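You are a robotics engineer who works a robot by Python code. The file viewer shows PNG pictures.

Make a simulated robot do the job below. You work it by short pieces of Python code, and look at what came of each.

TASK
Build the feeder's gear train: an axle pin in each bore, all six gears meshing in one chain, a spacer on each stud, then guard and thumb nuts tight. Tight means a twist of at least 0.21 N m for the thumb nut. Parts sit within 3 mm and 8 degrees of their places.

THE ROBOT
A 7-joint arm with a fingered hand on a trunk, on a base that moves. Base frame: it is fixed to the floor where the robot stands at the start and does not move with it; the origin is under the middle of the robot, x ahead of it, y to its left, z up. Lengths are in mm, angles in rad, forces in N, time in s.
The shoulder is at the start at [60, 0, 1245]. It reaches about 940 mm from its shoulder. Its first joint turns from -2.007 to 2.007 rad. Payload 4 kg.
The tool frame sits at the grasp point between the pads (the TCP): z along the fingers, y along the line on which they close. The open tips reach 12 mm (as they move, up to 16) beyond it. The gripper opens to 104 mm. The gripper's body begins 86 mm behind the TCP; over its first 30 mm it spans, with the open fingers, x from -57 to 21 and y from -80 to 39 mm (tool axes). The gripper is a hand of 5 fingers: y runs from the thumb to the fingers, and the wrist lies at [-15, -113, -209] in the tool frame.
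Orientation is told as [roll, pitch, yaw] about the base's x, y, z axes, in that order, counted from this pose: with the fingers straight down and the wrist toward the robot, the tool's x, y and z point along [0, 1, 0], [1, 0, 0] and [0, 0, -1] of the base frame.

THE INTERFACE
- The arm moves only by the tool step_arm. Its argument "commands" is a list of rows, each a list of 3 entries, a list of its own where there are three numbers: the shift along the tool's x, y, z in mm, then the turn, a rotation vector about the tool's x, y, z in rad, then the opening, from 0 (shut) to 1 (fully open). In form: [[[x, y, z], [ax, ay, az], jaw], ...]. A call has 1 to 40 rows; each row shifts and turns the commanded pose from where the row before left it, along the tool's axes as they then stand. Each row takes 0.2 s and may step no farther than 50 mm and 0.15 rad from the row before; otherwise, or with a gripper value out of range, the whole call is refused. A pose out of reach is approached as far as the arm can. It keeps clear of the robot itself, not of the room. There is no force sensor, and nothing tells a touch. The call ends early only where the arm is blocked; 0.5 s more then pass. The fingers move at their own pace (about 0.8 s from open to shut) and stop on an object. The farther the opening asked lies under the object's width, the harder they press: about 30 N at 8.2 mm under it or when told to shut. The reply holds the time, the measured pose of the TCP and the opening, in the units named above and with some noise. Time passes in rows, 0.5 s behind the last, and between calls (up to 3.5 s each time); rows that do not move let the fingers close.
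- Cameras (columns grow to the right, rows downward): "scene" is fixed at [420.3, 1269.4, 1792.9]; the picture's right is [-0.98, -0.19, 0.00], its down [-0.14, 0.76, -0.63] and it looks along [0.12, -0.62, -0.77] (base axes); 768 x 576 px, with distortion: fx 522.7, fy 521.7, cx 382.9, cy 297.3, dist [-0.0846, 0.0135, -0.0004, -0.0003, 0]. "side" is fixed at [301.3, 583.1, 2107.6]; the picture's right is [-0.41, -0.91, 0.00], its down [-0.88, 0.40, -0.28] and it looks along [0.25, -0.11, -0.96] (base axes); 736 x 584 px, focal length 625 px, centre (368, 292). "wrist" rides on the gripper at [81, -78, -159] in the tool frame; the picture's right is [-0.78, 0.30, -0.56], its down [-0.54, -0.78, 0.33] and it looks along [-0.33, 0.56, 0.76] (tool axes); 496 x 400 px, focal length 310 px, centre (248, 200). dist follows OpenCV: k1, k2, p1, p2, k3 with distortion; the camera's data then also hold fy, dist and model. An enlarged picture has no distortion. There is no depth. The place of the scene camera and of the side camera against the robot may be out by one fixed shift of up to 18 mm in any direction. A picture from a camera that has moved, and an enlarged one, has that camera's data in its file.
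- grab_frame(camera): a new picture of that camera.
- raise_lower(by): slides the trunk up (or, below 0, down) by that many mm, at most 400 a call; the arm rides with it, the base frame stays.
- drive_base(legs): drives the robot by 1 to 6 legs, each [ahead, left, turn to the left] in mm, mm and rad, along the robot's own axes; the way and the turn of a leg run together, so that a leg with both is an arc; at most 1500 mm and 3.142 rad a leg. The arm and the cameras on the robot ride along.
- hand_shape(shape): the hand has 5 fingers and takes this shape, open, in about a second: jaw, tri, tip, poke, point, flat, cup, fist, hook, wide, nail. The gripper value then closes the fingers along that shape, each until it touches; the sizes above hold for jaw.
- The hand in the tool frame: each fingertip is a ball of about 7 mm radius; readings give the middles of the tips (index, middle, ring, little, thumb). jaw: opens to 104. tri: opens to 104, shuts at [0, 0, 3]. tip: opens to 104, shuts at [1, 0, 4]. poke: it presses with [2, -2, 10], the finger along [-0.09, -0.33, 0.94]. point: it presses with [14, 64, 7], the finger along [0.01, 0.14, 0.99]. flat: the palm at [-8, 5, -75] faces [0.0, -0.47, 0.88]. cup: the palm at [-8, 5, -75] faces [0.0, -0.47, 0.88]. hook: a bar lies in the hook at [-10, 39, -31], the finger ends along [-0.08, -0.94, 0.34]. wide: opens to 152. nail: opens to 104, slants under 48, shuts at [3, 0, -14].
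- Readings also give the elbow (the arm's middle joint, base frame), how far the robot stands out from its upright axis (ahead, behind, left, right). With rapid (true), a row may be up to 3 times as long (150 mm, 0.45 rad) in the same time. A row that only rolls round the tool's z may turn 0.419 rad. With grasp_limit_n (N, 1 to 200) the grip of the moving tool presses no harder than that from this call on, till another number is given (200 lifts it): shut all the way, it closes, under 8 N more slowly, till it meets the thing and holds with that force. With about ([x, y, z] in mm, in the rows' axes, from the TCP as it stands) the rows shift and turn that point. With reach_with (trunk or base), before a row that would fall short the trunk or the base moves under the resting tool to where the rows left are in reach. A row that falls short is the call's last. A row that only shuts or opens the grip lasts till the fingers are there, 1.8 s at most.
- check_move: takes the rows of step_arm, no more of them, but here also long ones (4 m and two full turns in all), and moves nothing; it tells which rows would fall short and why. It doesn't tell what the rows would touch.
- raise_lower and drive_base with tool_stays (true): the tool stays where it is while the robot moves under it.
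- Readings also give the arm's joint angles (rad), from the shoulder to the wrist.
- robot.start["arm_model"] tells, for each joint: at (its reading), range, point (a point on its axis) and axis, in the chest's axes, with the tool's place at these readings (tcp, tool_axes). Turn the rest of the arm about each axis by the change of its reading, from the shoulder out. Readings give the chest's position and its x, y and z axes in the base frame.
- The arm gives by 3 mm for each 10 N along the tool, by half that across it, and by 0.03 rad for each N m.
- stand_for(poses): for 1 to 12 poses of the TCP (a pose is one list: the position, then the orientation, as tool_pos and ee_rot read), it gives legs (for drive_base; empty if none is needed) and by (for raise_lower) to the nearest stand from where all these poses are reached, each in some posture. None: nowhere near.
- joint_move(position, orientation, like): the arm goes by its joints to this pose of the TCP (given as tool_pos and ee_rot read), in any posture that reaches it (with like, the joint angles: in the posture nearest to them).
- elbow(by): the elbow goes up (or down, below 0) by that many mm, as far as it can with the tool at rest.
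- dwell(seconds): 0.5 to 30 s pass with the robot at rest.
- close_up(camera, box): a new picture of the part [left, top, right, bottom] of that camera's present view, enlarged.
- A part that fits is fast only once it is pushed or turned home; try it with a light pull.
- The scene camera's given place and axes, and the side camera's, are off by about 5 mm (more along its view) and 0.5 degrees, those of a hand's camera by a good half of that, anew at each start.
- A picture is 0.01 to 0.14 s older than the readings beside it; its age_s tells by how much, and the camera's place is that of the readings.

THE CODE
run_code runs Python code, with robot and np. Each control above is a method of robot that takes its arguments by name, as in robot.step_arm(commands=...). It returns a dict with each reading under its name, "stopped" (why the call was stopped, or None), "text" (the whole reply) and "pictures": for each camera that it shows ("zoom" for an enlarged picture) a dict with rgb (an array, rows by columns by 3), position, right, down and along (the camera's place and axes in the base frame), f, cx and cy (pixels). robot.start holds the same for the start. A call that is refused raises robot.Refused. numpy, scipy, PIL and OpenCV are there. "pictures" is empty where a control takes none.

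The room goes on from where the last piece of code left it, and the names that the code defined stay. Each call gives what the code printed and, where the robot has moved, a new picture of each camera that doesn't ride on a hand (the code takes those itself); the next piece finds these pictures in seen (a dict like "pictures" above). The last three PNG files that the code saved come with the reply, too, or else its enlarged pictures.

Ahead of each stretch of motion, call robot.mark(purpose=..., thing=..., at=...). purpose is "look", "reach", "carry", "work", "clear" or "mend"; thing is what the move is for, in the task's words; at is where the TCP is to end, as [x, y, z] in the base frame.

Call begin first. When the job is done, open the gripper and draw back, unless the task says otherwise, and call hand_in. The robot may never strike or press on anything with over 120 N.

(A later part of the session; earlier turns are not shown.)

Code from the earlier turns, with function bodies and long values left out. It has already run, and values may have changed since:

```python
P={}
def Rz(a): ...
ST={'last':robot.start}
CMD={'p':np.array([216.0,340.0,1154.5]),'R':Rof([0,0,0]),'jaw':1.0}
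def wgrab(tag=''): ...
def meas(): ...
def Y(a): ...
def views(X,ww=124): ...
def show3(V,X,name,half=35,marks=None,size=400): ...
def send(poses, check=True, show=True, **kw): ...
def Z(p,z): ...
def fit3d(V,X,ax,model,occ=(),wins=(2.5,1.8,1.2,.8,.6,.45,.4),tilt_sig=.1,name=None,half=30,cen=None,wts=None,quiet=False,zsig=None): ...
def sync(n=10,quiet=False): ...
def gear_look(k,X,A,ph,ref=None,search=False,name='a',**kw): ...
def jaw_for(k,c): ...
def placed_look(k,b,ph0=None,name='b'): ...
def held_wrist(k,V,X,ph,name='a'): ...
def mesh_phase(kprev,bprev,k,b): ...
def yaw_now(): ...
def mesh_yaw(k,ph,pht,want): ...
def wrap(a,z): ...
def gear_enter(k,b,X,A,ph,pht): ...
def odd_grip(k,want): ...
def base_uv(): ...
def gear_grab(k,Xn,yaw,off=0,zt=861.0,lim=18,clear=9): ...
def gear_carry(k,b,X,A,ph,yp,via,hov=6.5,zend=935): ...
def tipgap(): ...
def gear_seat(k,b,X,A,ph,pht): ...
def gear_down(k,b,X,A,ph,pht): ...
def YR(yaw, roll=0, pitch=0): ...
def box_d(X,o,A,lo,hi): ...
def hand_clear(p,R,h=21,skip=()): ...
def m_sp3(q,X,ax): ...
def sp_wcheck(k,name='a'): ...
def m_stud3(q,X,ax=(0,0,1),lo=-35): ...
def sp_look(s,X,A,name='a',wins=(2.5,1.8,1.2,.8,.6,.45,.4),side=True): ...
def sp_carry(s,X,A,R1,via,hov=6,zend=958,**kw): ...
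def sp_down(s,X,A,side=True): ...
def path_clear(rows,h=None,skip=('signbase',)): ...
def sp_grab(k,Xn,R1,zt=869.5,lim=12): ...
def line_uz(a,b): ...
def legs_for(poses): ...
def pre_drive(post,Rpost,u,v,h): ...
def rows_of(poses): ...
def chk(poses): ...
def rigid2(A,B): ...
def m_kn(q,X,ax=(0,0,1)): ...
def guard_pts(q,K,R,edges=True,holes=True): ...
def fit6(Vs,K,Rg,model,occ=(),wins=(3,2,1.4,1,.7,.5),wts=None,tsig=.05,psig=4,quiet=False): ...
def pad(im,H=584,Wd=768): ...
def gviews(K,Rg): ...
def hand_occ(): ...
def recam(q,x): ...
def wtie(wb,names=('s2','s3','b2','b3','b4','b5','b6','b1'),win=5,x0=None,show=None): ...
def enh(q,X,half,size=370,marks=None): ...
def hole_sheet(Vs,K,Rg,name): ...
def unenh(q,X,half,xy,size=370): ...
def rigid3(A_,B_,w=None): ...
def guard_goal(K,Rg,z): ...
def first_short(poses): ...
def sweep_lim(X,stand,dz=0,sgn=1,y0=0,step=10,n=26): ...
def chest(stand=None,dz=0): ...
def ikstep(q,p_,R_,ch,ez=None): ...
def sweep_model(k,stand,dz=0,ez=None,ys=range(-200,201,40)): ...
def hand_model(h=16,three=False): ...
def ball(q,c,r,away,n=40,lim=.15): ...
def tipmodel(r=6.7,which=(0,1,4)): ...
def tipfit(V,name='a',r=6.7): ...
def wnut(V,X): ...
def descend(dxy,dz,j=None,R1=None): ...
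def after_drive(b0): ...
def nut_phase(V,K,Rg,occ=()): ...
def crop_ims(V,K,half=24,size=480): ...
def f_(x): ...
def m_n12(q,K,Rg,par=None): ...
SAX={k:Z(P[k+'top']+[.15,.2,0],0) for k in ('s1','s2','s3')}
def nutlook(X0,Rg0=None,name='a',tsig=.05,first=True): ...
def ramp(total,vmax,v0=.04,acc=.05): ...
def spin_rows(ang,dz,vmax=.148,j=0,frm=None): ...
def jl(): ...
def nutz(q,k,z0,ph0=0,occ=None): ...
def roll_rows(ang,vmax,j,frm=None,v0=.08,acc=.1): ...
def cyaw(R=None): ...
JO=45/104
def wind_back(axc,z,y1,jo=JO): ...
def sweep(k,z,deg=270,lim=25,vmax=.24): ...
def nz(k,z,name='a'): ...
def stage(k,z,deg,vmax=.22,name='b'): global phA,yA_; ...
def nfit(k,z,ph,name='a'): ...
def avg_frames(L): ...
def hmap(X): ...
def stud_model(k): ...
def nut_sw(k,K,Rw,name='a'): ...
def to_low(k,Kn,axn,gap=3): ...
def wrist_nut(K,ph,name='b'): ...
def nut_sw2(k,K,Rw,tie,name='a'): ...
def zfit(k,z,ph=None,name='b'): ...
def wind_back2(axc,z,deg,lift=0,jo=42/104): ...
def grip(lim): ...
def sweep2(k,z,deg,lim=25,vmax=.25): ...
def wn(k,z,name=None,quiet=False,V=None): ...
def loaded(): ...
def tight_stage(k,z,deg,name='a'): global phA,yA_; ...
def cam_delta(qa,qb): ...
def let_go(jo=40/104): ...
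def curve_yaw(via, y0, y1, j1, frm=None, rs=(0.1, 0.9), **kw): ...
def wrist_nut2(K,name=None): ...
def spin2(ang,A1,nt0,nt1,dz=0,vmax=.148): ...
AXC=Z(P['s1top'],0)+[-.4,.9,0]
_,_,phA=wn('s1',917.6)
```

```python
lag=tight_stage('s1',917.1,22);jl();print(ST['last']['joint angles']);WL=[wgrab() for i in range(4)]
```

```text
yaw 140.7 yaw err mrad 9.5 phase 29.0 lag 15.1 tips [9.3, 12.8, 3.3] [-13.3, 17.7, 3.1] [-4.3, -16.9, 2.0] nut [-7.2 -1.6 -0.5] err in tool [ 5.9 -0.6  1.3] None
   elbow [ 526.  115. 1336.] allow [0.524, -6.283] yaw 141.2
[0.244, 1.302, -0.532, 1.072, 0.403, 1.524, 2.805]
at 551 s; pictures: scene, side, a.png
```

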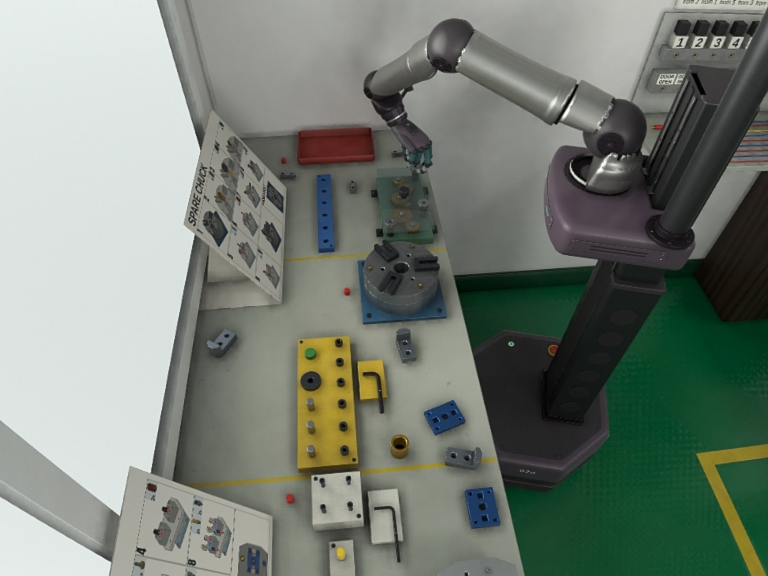

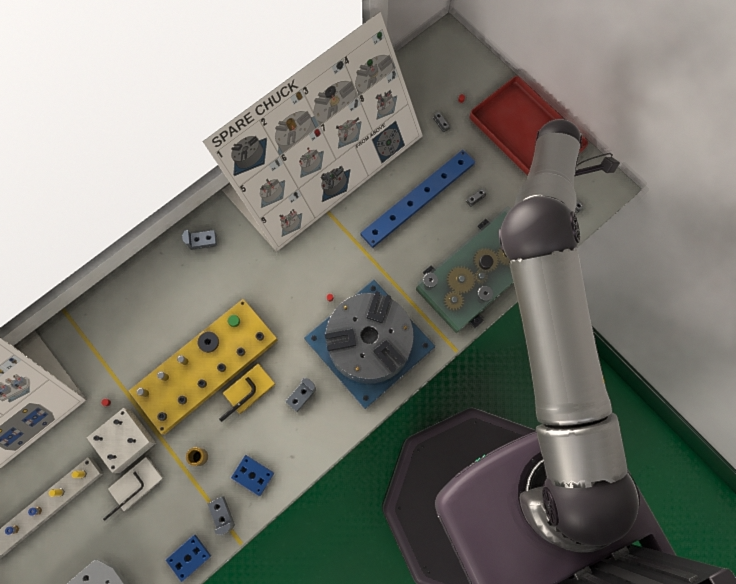

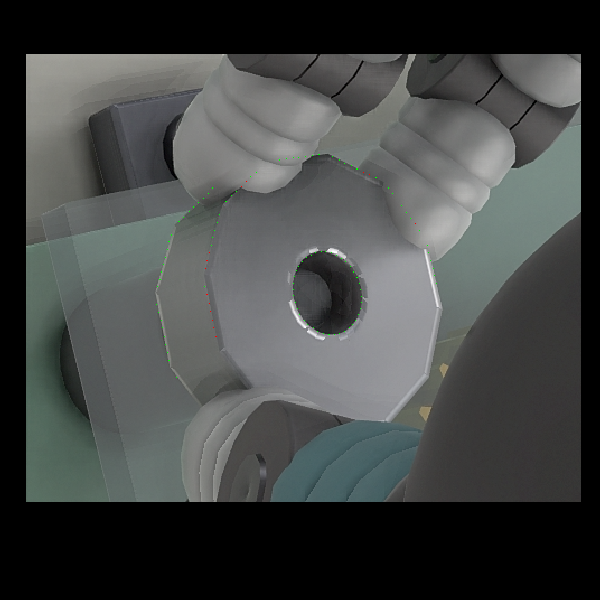

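```python
x_=let_go(JO);_,_,phS=wn('s1',917.1);sync(quiet=True)
y0=cyaw();Rn=Y(y0+75);c1=Z(AXC,917.3)+Rn@np.array([1.2,0,0]);mid_=roll_rows(np.radians(71),.35,JO,v0=.15,acc=.12)
send(mid_+[(c1,Rn,.39)]);sync(quiet=True);jl();wn('s1',917.1,'a');zfit('s1',917.1)
```

```text
t 552.5 pos [557.1, 85.6, 918.0] rot [-0.001, 0.0, 2.74] w 46.2 stopped None q [0.241, 1.299, -0.529, 1.077, 0.412, 1.525, 2.81] base [82.2, 335.7, 0.012]
   tips [9.1, 28.4, 3.5] [-9.0, 29.8, 4.7] [0.4, -30.3, 1.6]
readings [3.8 5.8 1.4] [-0.004  0.001 -0.008]
   hand moved (tool axes) [-4.99  0.47 -1.58] turned mrad (base) [ 4.4 -4.2 -8.4] sd [0.8 1.2 0.5] n 30 med res px 0.25
   nut in tool at z [0.13 0.53 0.9 ] phase 28.5 score 0.63
t 554.5 pos [554.2, 86.7, 916.6] rot [-0.003, 0.001, -2.233] w 40.3 stopped None q [-0.054, 1.136, -0.546, 1.534, -0.127, 0.82, 2.077] base [82.2, 335.6, 0.012]
   err [-1.588  0.985 -0.7  ] rot err mrad [2.6 1.7 2.7] tips [8.2, 26.5, 4.2] [-8.8, 27.0, 2.8] [-0.1, -27.0, 2.9] rows 7
   elbow [ 543.  210. 1395.] allow [1.745, -6.283] yaw -144.1
   nut in tool at z [-1.02 -1.08 -0.5 ] phase 27.1 score 0.62
   nut top z 917.15
at 554 s; pictures: scene, side, a.png, b.png
```

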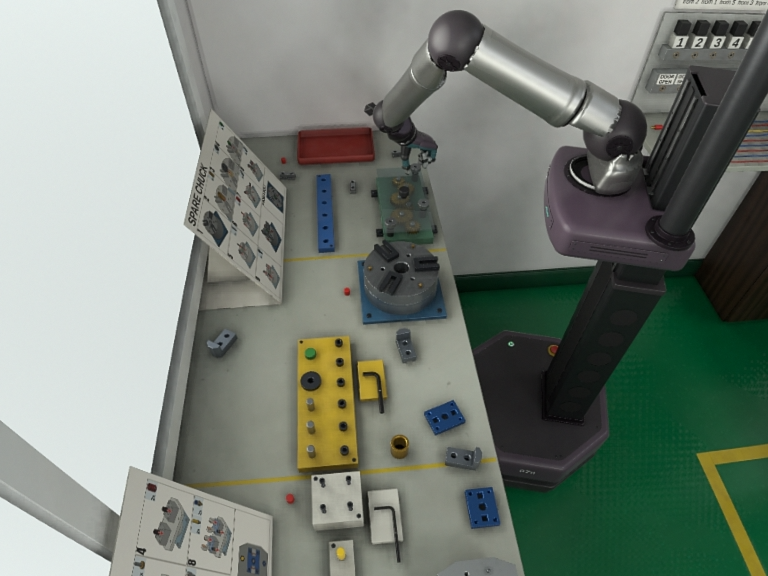

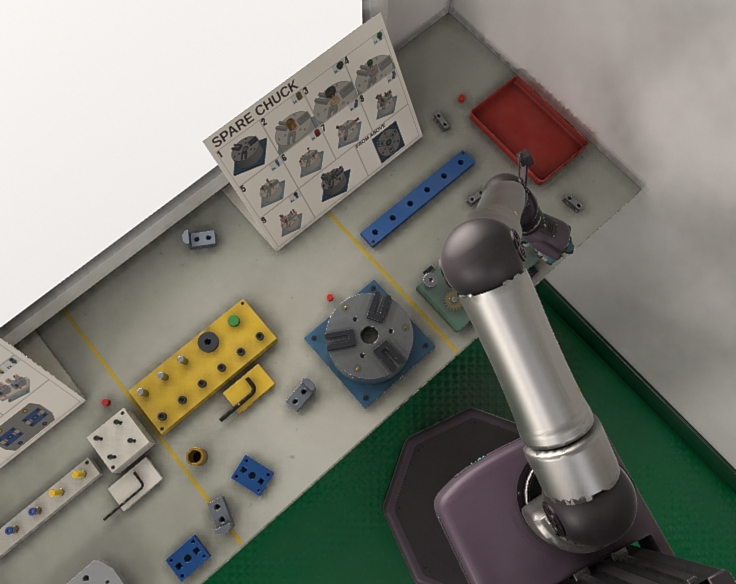

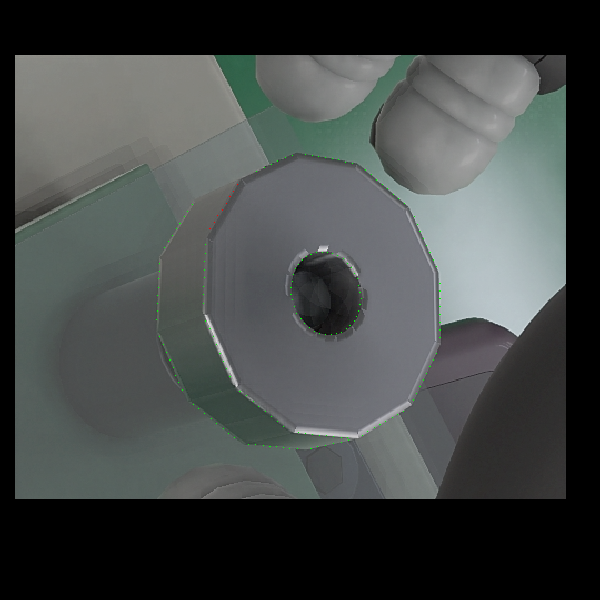

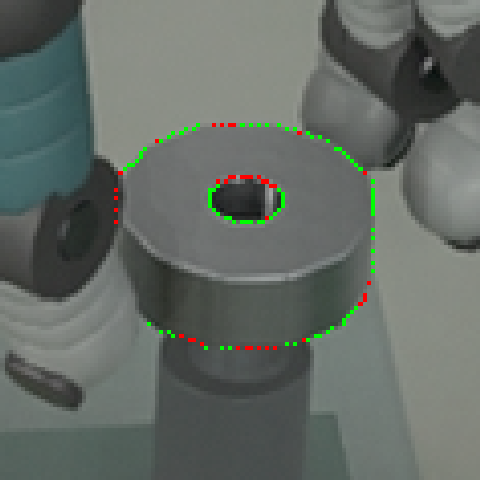

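```python
send([(CMD['p']+CMD['R']@np.array([.5,-.5,0]),CMD['R'],.3)],show=False)
NT_=np.array([-1.5,-.3,0]);grip(200);_,_,phA=wn('s1',917.1);yA_=yaw_now();print(loaded())
for deg in (40,16):
    lag=tight_stage('s1',917.1,deg);d_,e_=loaded();pm,Rm=meas()
    if e_>20 or np.linalg.norm(pm-CMD['p'])>6: break
jl();WL=[wgrab() for i in range(4)]
```

```text
grip [11.0, 15.4, 3.6] [-7.6, 16.8, 4.8] [1.0, -17.0, 3.3] err [-0.8  1.  -0.3]
   nut in tool at z [-0.53 -1.03 -0.2 ] phase 25.6 score 0.54
(0.7000000000000002, np.float64(-1.5372671330910823))
yaw -184.3 yaw err mrad 13.6 phase 15.4 lag -1.0 tips [8.8, 11.9, 2.5] [-6.1, 19.9, 4.2] [-5.7, -17.3, 2.6] nut [-5.9 -0.6 -2.1] err in tool [ 3.4 -0.3  2.2] None
yaw 159.7 yaw err mrad -3.3 phase 10.0 lag 11.6 tips [7.1, 9.0, 1.8] [-12.1, 10.4, 2.7] [14.5, 9.9, -6.8] nut [-6.  -7.6  0.6] err in tool [ 4.9  6.1 -0.5] None
   elbow [ 537.  141. 1344.] allow [0.873, -6.283] yaw 159.5
at 563 s; pictures: scene, side, a.png
```

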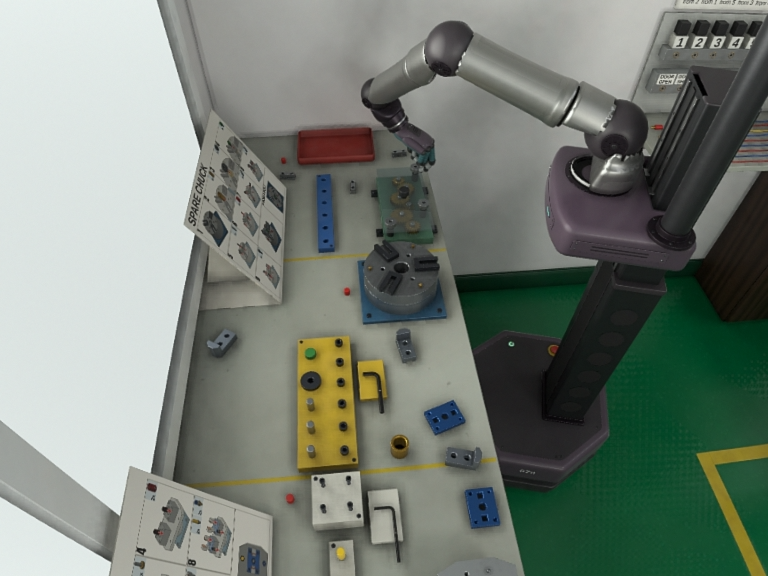

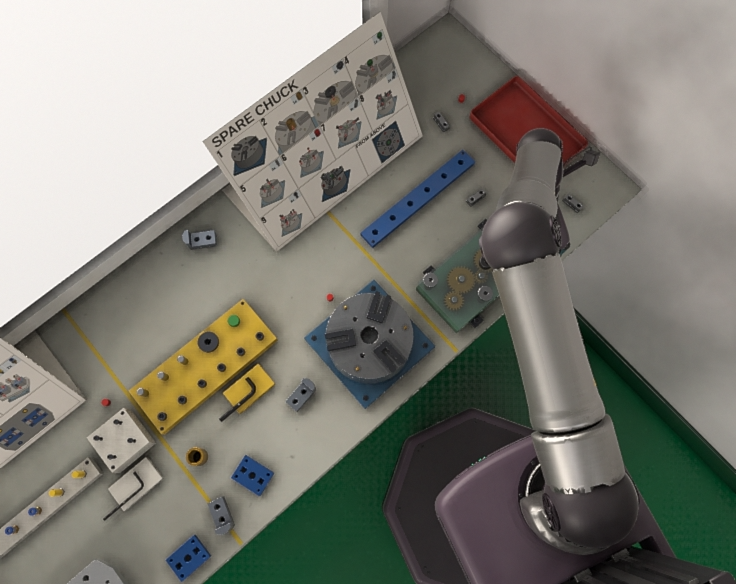

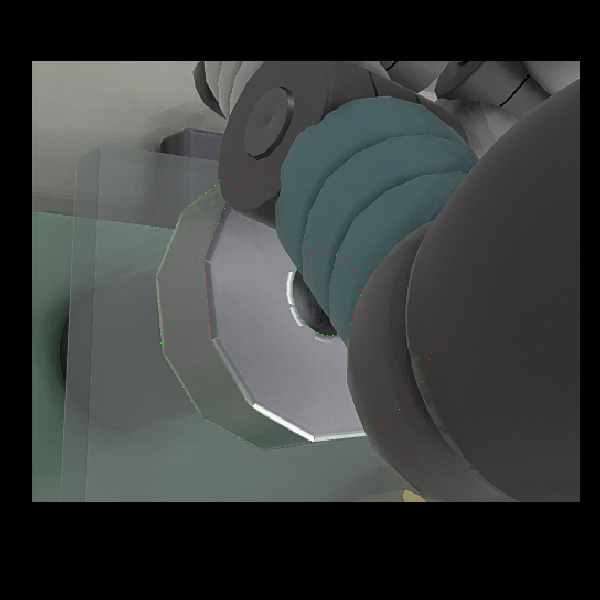

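```python
sync(quiet=True);y0=cyaw();c0=CMD['p'].copy();Rn=Y(y0+55);c1=Z(AXC,915.6)+Rn@np.array([1.4,0,0])
robot.mark(purpose='mend',thing='thumb nut',at=c1.tolist())
rows=[(c0+[0,0,6],CMD['R'],.2),(c0+[0,0,11],CMD['R'],JO),(c0+[0,0,12],Y(y0+4),JO)]
rows+=roll_rows(np.radians(40),.3,JO,frm=rows[-1],v0=.15,acc=.1)
rows+=[(c1+[0,0,6],Y(y0+52),JO),(c1+[0,0,1.5],Rn,JO),(c1,Rn,.39),(c1,Rn,.39)]
send(rows);sync(quiet=True);jl();wn('s1',917.1,'a');zfit('s1',917.1)
V=views(Z(P['s1top'],911),110);show3(V[1:],Z(P['s1top'],911),'c',half=45,size=600);pm,Rm=meas()
X_,_=fit3d(V[1:2],pm,[0,0,1],tipmodel(),tilt_sig=1e-4,zsig=3);print(X_-pm)
```

```text
t 568.7 pos [555.8, 85.2, 916.9] rot [0.0, -0.006, -2.254] w 39.6 stopped None q [-0.054, 1.145, -0.553, 1.515, -0.113, 0.841, 2.082] base [82.2, 335.6, 0.012]
   err [-0.128 -0.37   1.3  ] rot err mrad [-4.7  3.8  1.5] tips [8.3, 27.3, 3.9] [-8.3, 28.0, 3.6] [-0.1, -27.7, 3.1] rows 11
   elbow [ 544.  212. 1392.] allow [1.745, -6.283] yaw -145.3
   nut in tool at z [-1.42 -3.63 -0.22] phase 9.8 score 0.6
   nut top z 917.07
fit [556.89  85.79 916.52] tilt deg [0. 0.] inl [(30, 54)] sd [0.26 2.27 1.69] [0.01 0.01]
[ 1.088  0.59  -0.376]
at 569 s; pictures: scene, side, a.png, b.png, c.png
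```

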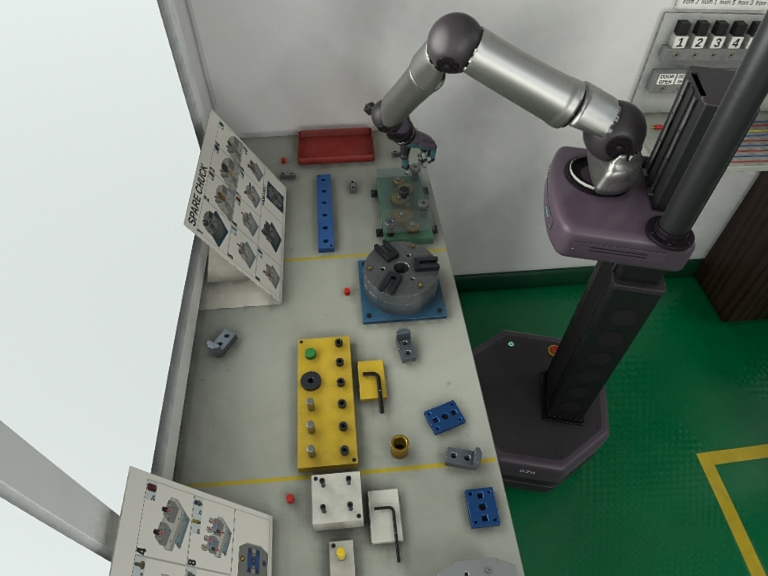

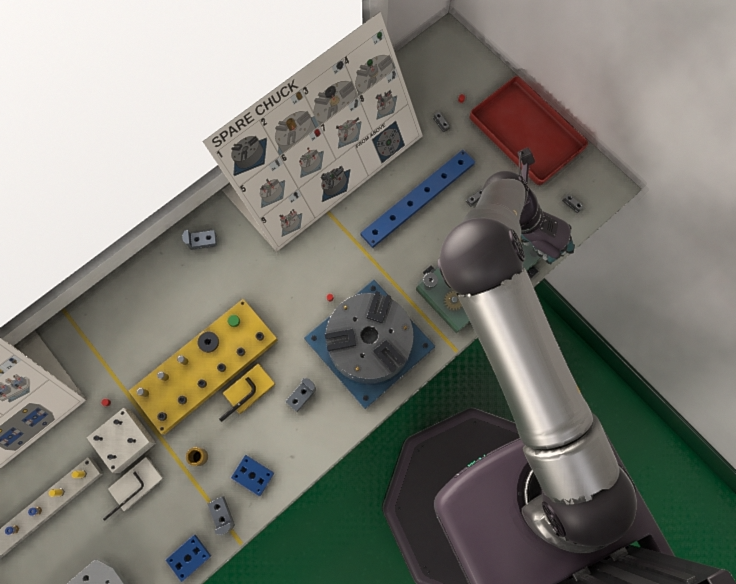

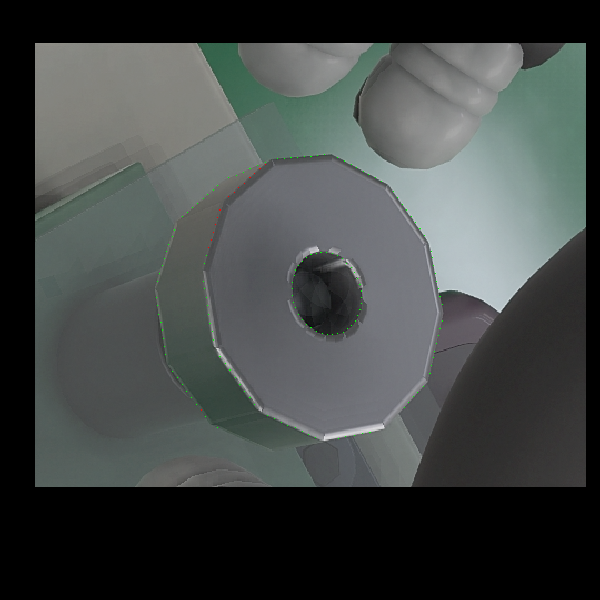

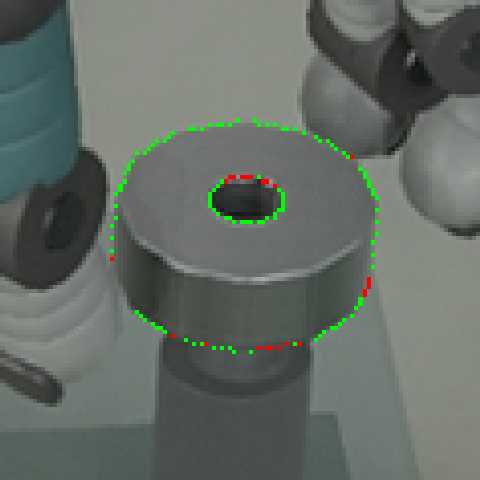

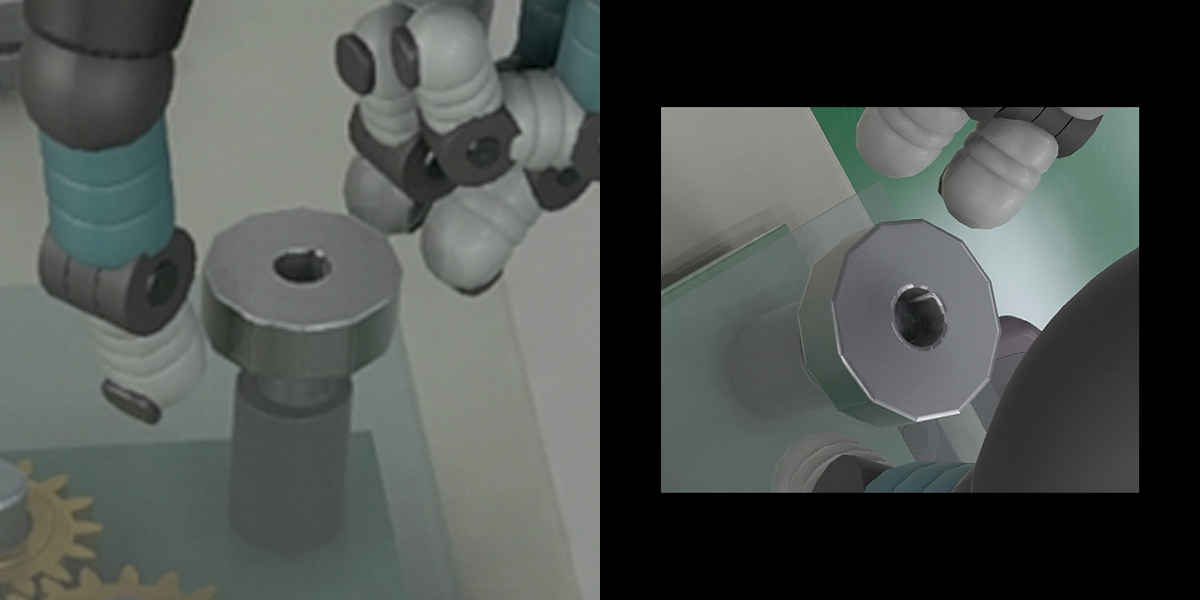

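```python
robot.mark(purpose='work',thing='thumb nut',at=Z(SAX['s1'],916).tolist())
send([(CMD['p']+CMD['R']@np.array([.2,-2.0,1.0]),CMD['R'],.33)],show=False)
NT_=np.array([-1.5,-.8,0]);grip(200);_,_,phA=wn('s1',917.1,'b');yA_=yaw_now();print(loaded(),meas()[0])
lag=tight_stage('s1',917.1,30);WL=[wgrab() for i in range(4)]
```

```text
grip [8.1, 15.9, 2.9] [-10.1, 20.0, 3.0] [0.6, -17.7, 1.9] err [ 0.2 -0.5  0.4]
   nut in tool at z [-2.36 -1.41 -2.01] phase 9.7 score 0.6
(-1.6, np.float64(0.17521926727627188)) [557.2  84.1 915.1]
yaw -175.4 yaw err mrad 14.8 phase 9.5 lag -1.1 tips [9.2, 10.0, 2.2] [-10.5, 21.0, 3.7] [-4.7, -15.5, 0.8] nut [-8.2  1.8 -2.1] err in tool [ 5.2 -2.5 -0.3] None
at 573 s; pictures: scene, side, b.png, a.png
```

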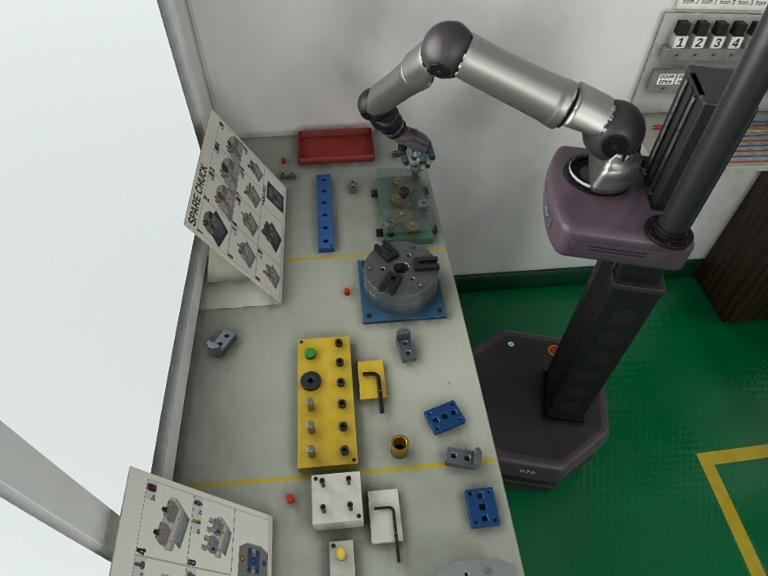

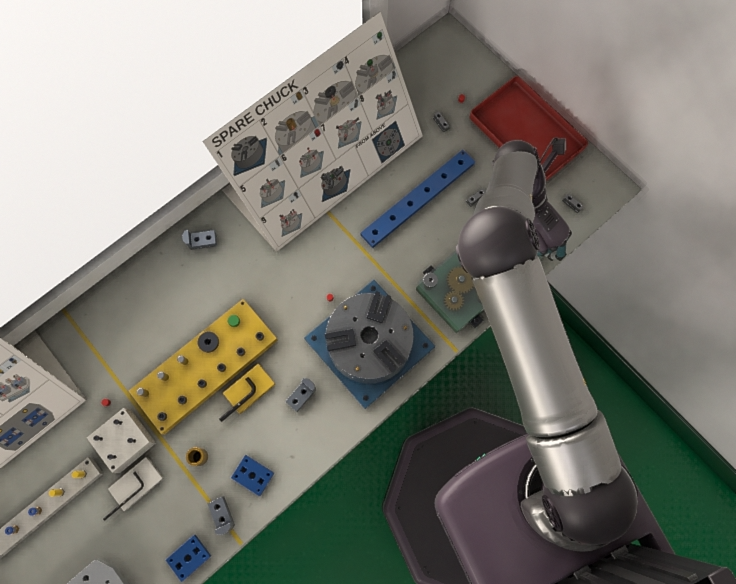

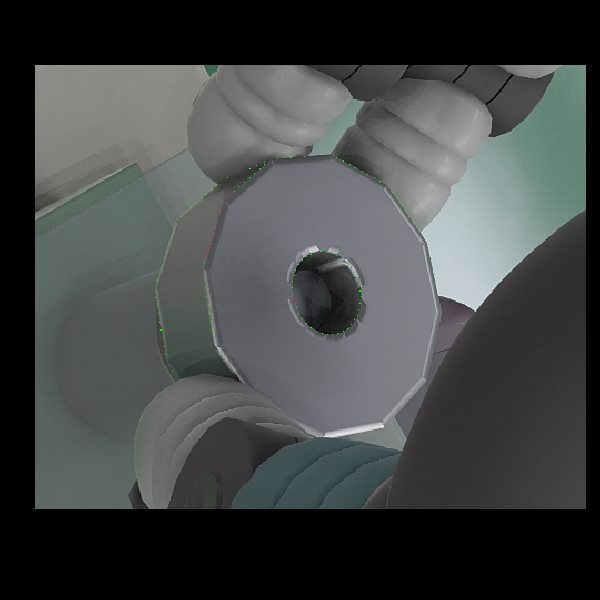

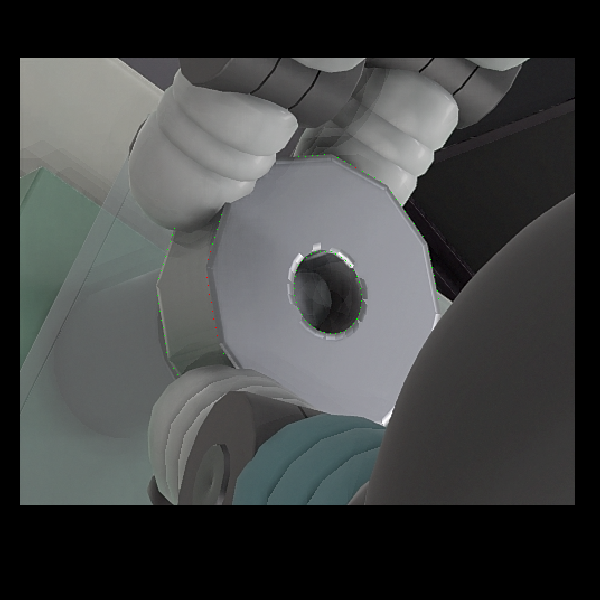

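```python
c0=CMD['p'].copy();Ra_=CMD['R'].copy();A_=c0+Ra_@NT_;rows=[]
for f in (.2,.5,.8,1):
    Rr=Rz(np.radians(-14*f))@Ra_;rows.append((A_-Rr@(NT_+np.array([1.2*f,0,0]))+[0,0,-.7*min(1,2*f)],Rr,0))
r=send(rows);Kw,Xz,b_=wn('s1',917.1,'a');print(loaded(),meas()[1].T@(meas()[0]-CMD['p']));WL=[wgrab() for i in range(4)]
```

```text
t 573.9 pos [552.6, 76.4, 913.8] rot [0.007, -0.013, -3.018] w 13.2 stopped None q [0.11, 1.267, -0.56, 1.197, 0.192, 1.333, 2.47] base [81.9, 335.5, 0.011]
   err [-2.983 -9.412 -0.22 ] rot err mrad [-6.1  7.1  4.2] tips [9.1, 7.7, 0.4] [-7.1, 13.8, 3.4] [9.6, 3.3, -4.5] rows 4
   nut in tool at z [-9.55  2.05 -3.34] phase 24.8 score 0.13
(-8.6, np.float64(4.120090144780775)) [8.97  4.118 0.336]
at 574 s; pictures: scene, side, a.png
```

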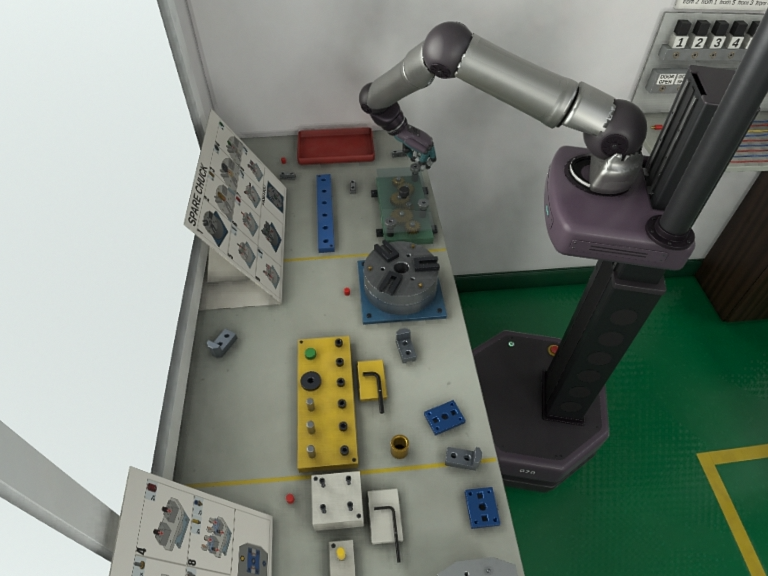

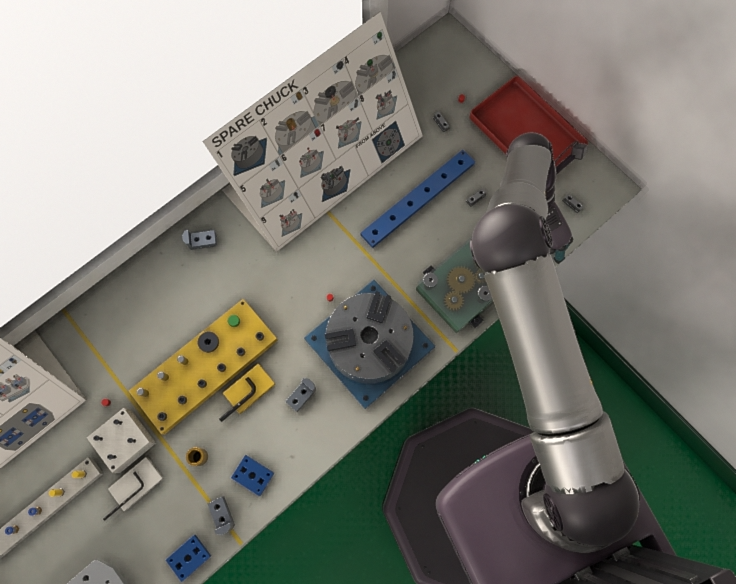

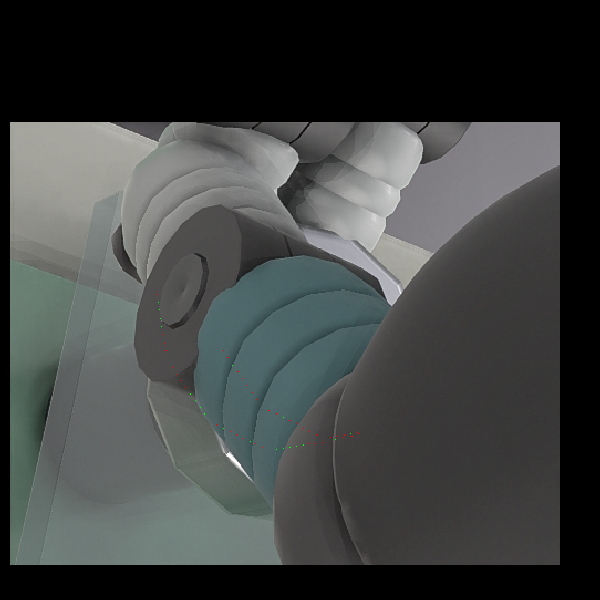

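```python
c0=CMD['p'].copy();Ra_=CMD['R'].copy()
robot.mark(purpose='clear',thing='thumb nut',at=(c0+[0,0,18]).tolist())
send([(c0+[0,0,7],Ra_,.2),(c0+[0,0,14],Ra_,JO),(c0+[0,0,18],Ra_,JO)]);sync(quiet=True);jl()
wn('s1',917.1,'a');zfit('s1',917.1)
```

```text
t 575.1 pos [556.1, 84.7, 933.1] rot [0.002, -0.01, -3.019] w 47.2 stopped None q [0.099, 1.229, -0.565, 1.21, 0.194, 1.363, 2.466] base [82.3, 335.8, 0.012]
   err [ 0.517 -1.112  1.08 ] rot err mrad [-0.8  4.8  3.1] tips [8.0, 29.3, 4.1] [-8.1, 30.0, 3.8] [0.5, -31.8, 2.8] rows 3
   elbow [ 539.  167. 1359.] allow [1.047, -6.283] yaw -189.2
   nut in tool at z [-1.94 -0.54 15.99] phase 10.7 score 0.51
   nut top z 916.85
at 575 s; pictures: scene, side, a.png, b.png
```

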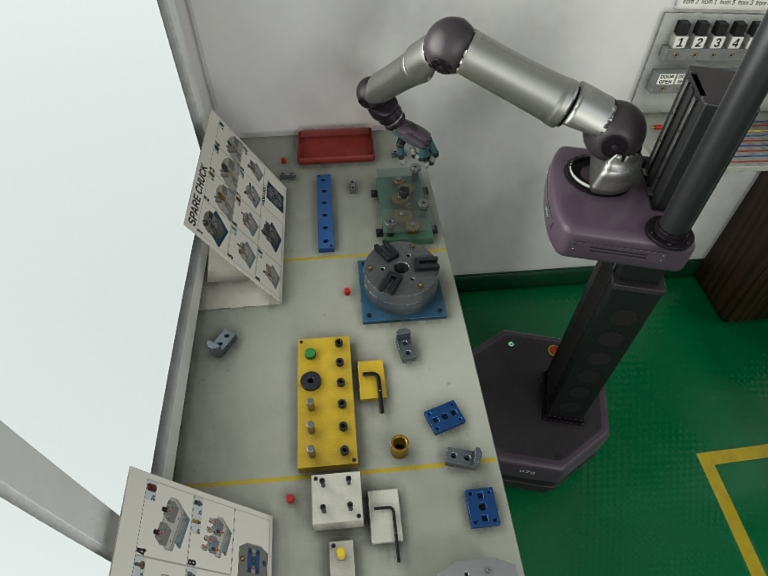

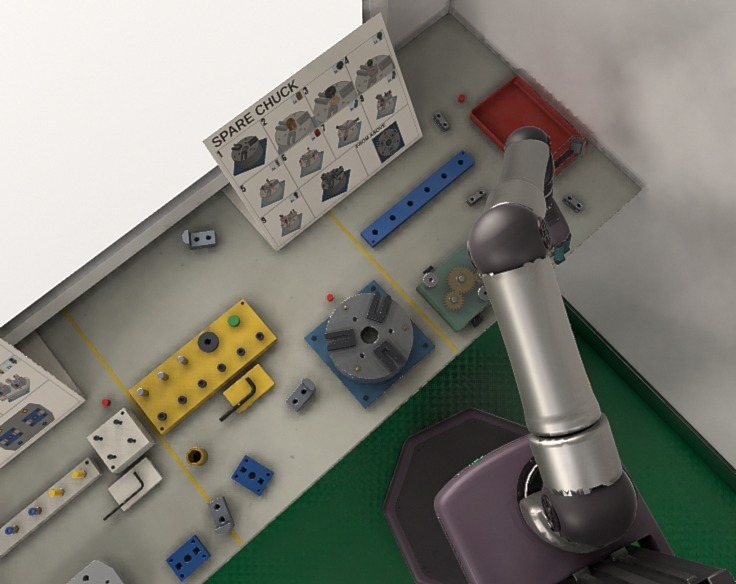

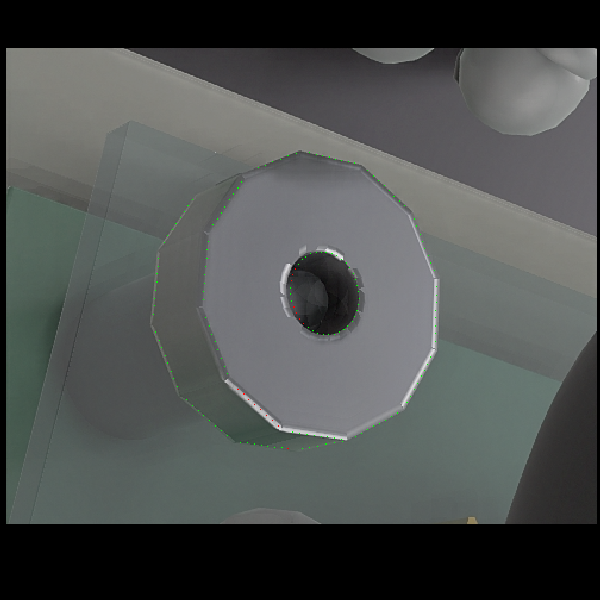

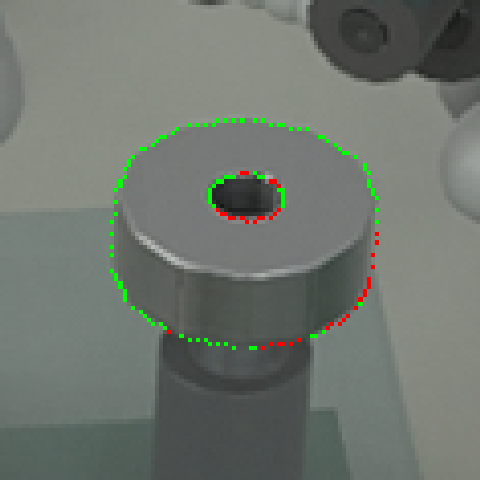

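```python
y0=cyaw();c0=CMD['p'].copy();Rn=Y(y0+50);c1=Z(AXC,915.3)+[0,0,0]
robot.mark(purpose='work',thing='thumb nut',at=c1.tolist())
rows=[(c0+(Z(c1,c0[2])-c0)*f+[0,0,-dz],Y(y0+a_),j_) for f,dz,a_,j_ in [(.2,.5,4,JO),(.4,2,12,JO),(.6,4,20,JO),(.8,7,28,JO),(1,10,36,JO),(1,13.5,43.5,JO)]]
rows+=[(c1+[0,0,.8],Rn,.4),(c1,Rn,.38),(c1,Rn,.38)]
send(rows);sync(quiet=True);Kw,Xz,phA=wn('s1',917.0,'a');pm,Rm=meas();print('free depth',Rm.T@(Kw-pm))
```

```text
t 577.5 pos [554.1, 85.1, 915.8] rot [-0.003, 0.0, -2.151] w 38.3 stopped None q [-0.073, 1.131, -0.56, 1.569, -0.148, 0.756, 2.033] base [82.2, 335.6, 0.012]
   err [-0.743 -1.356  0.5  ] rot err mrad [ 1.6  2.5 -1.7] tips [7.1, 27.1, 3.7] [-9.1, 27.5, 3.6] [0.0, -28.0, 3.0] rows 9
   nut in tool at z [ 0.4  -2.45 -1.2 ] phase 9.8 score 0.59
free depth [-0.16  -1.931 -0.1  ]
at 578 s; pictures: scene, side, a.png
```

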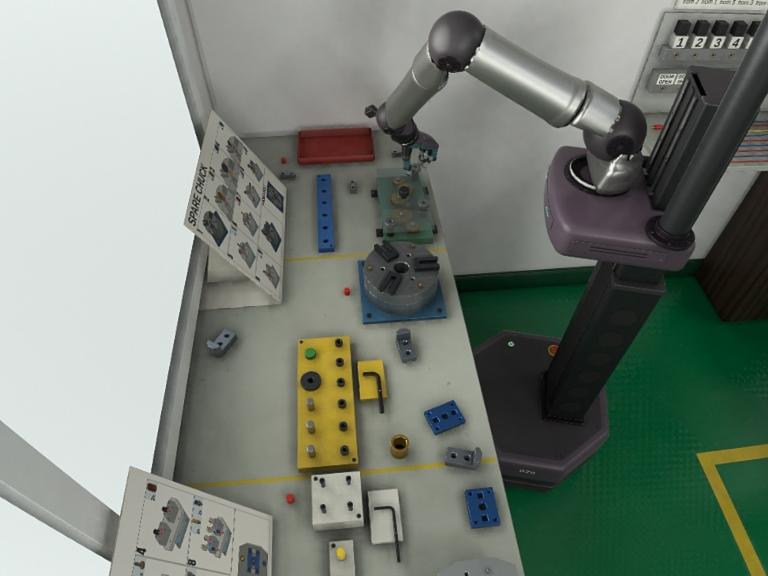

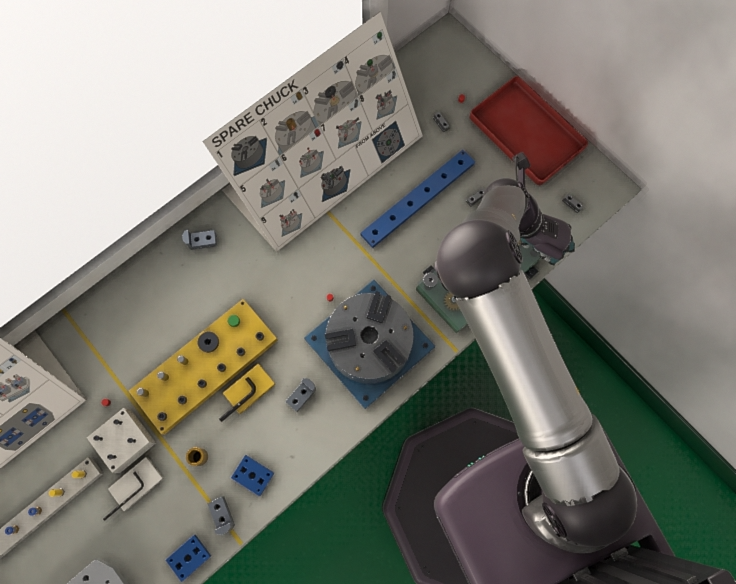

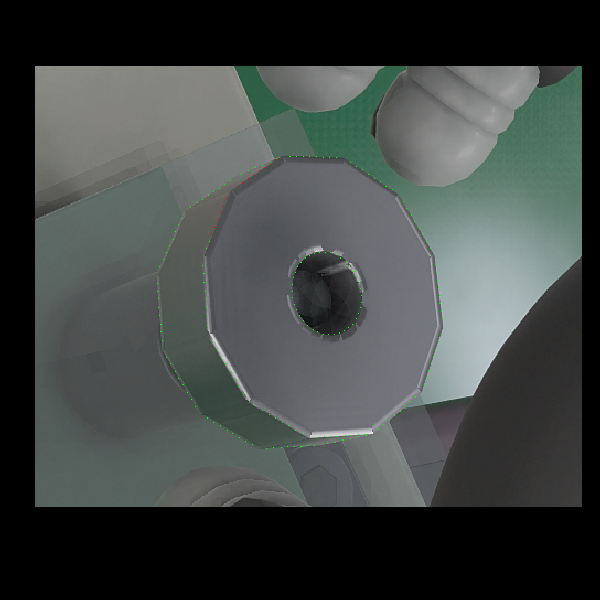

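```python
send([(CMD['p']+CMD['R']@np.array([0,-1.2,.2]),CMD['R'],.32)],show=False)
NT_=np.array([0.,-.8,0]);grip(200);_,_,phA=wn('s1',917.0,'b');yA_=yaw_now();print(loaded(),meas()[0])
lag=tight_stage('s1',917.0,24);WL=[wgrab() for i in range(4)]
```

```text
grip [9.8, 17.7, 3.5] [-9.7, 17.6, 2.5] [-1.4, -17.9, 3.2] err [ 0.4 -0.9  0.5]
   nut in tool at z [-1.38 -0.6  -1.7 ] phase 9.9 score 0.53
(1.4500000000000006, np.float64(-5.393317353227736)) [556.   86.2 915.3]
yaw -163.2 yaw err mrad 11.5 phase 9.3 lag 22.4 tips [9.8, 15.0, 4.3] [-9.2, 16.7, 2.6] [-5.6, -17.2, 1.9] nut [-0.8 -2.5 -1.4] err in tool [ 1.3  1.3 -0.8] None
at 581 s; pictures: scene, side, b.png, a.png
```

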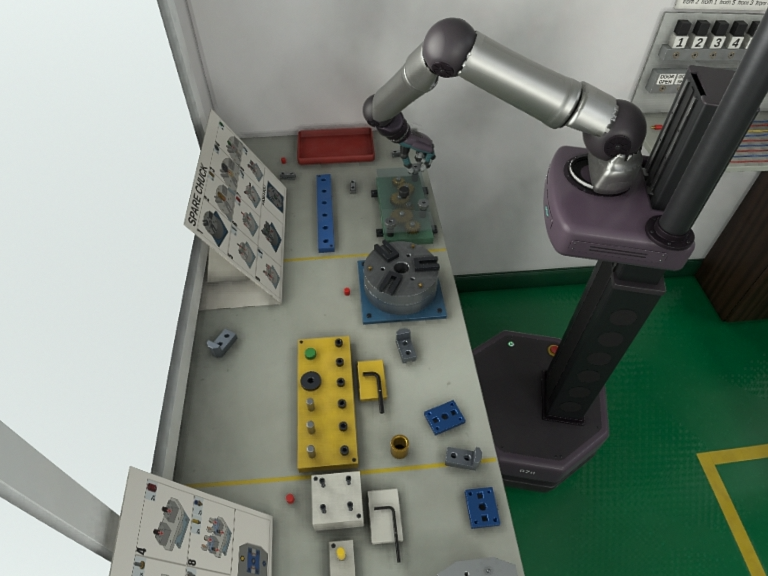

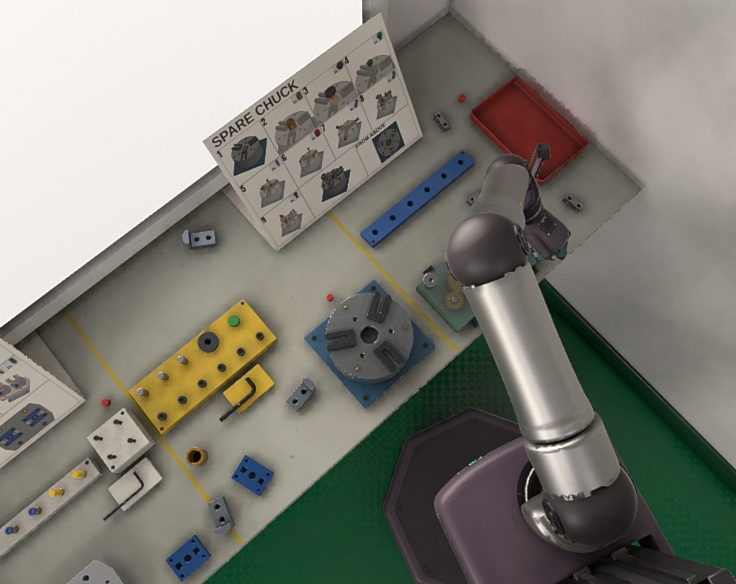

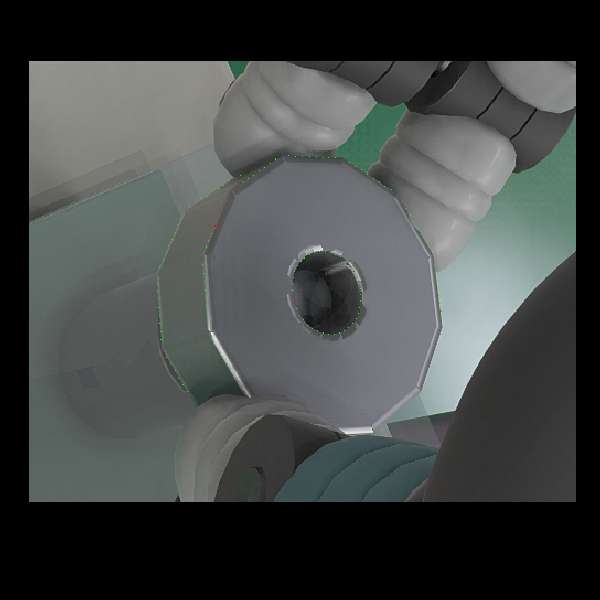

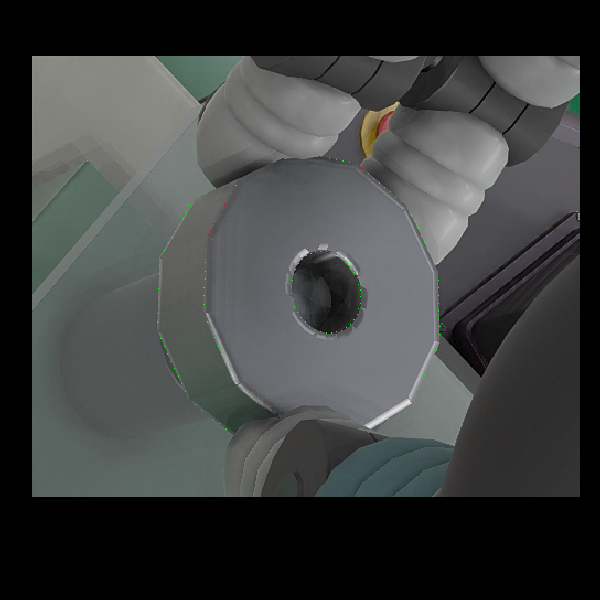

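```python
robot.mark(purpose='work',thing='thumb nut',at=[float(x) for x in CMD['p']])
tight_stage('s1',917.0,9)
WL=[wgrab() for i in range(4)]
print(loaded())
```

```text
yaw -172.2 yaw err mrad 13.6 phase 9.2 lag 8.8 tips [7.3, 16.0, 4.1] [-6.6, 17.5, 2.3] [-6.6, -16.9, 2.1] nut [ 0.8 -3.2 -2.4] err in tool [-0.5  1.3  0.2] None
(6.949999999999999, np.float64(13.565335804901036))
at 582 s; pictures: scene, side, a.png
```

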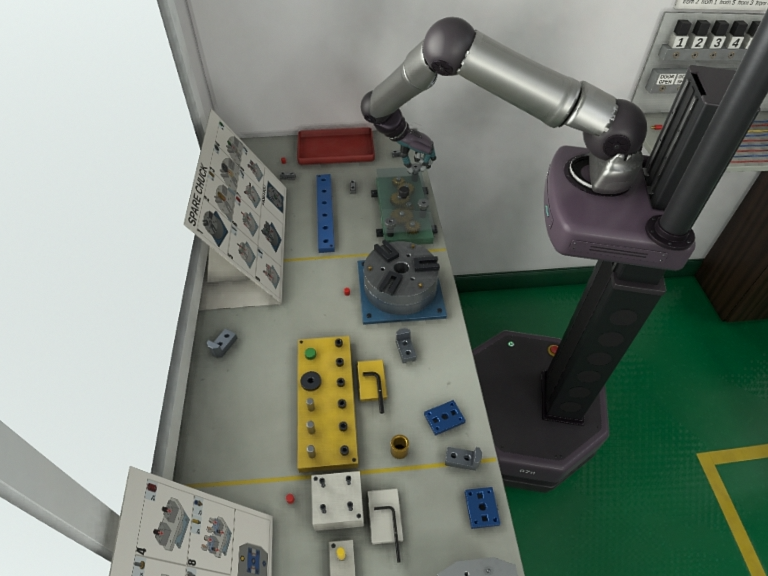

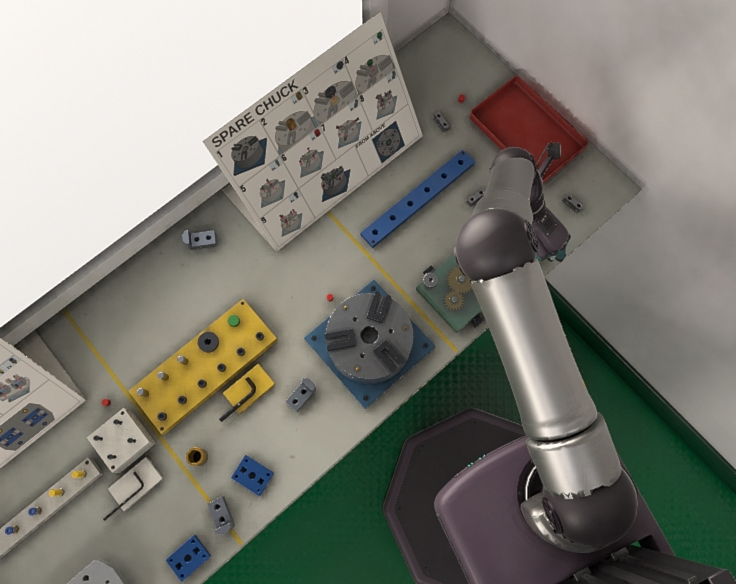

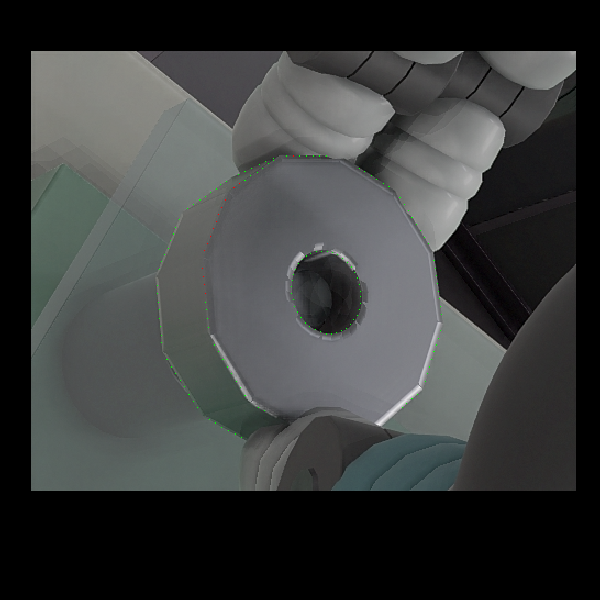

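```python
robot.mark(purpose='clear',thing='thumb nut',at=[float(CMD['p'][0]),float(CMD['p'][1]),1020.])
print(let_go(JO))
print(ST['last']['fingertips'], ST['last']['tool_pos'], loaded())
wn('s1',917.0,'a')
```

```text
t 583.7 pos [554.1, 87.4, 916.9] rot [0.0, -0.002, -2.725] w 44.9 stopped None q [0.04, 1.215, -0.539, 1.323, 0.072, 1.159, 2.314] base [82.2, 335.6, 0.012]
   tips [7.8, 29.9, 4.0] [-8.8, 28.9, 4.4] [-0.4, -30.3, 2.6]
readings [0.2 0.1 2.3] [-0.001  0.001 -0.015]
   hand moved (tool axes) [-0.71 -0.34 -0.43] turned mrad (base) [  0.4  -0.7 -14.7] sd [2.2 0.7 0.9] n 203 med res px 0.55
[ 0.02   0.79   0.431  0.    -0.001 -0.015]
[[7.8, 29.9, 4.0], [-8.8, 28.9, 4.4], [-24.9, -6.4, -55.5], [-37.8, -8.0, -62.3], [-0.4, -30.3, 2.6]] [554.1, 87.4, 916.9] (-0.10000000000000042, np.float64(-1.4346641950982255))
   nut in tool at z [ 0.56 -1.54 -0.1 ] phase 10.2 score 0.44
at 584 s; pictures: scene, side, a.png
```

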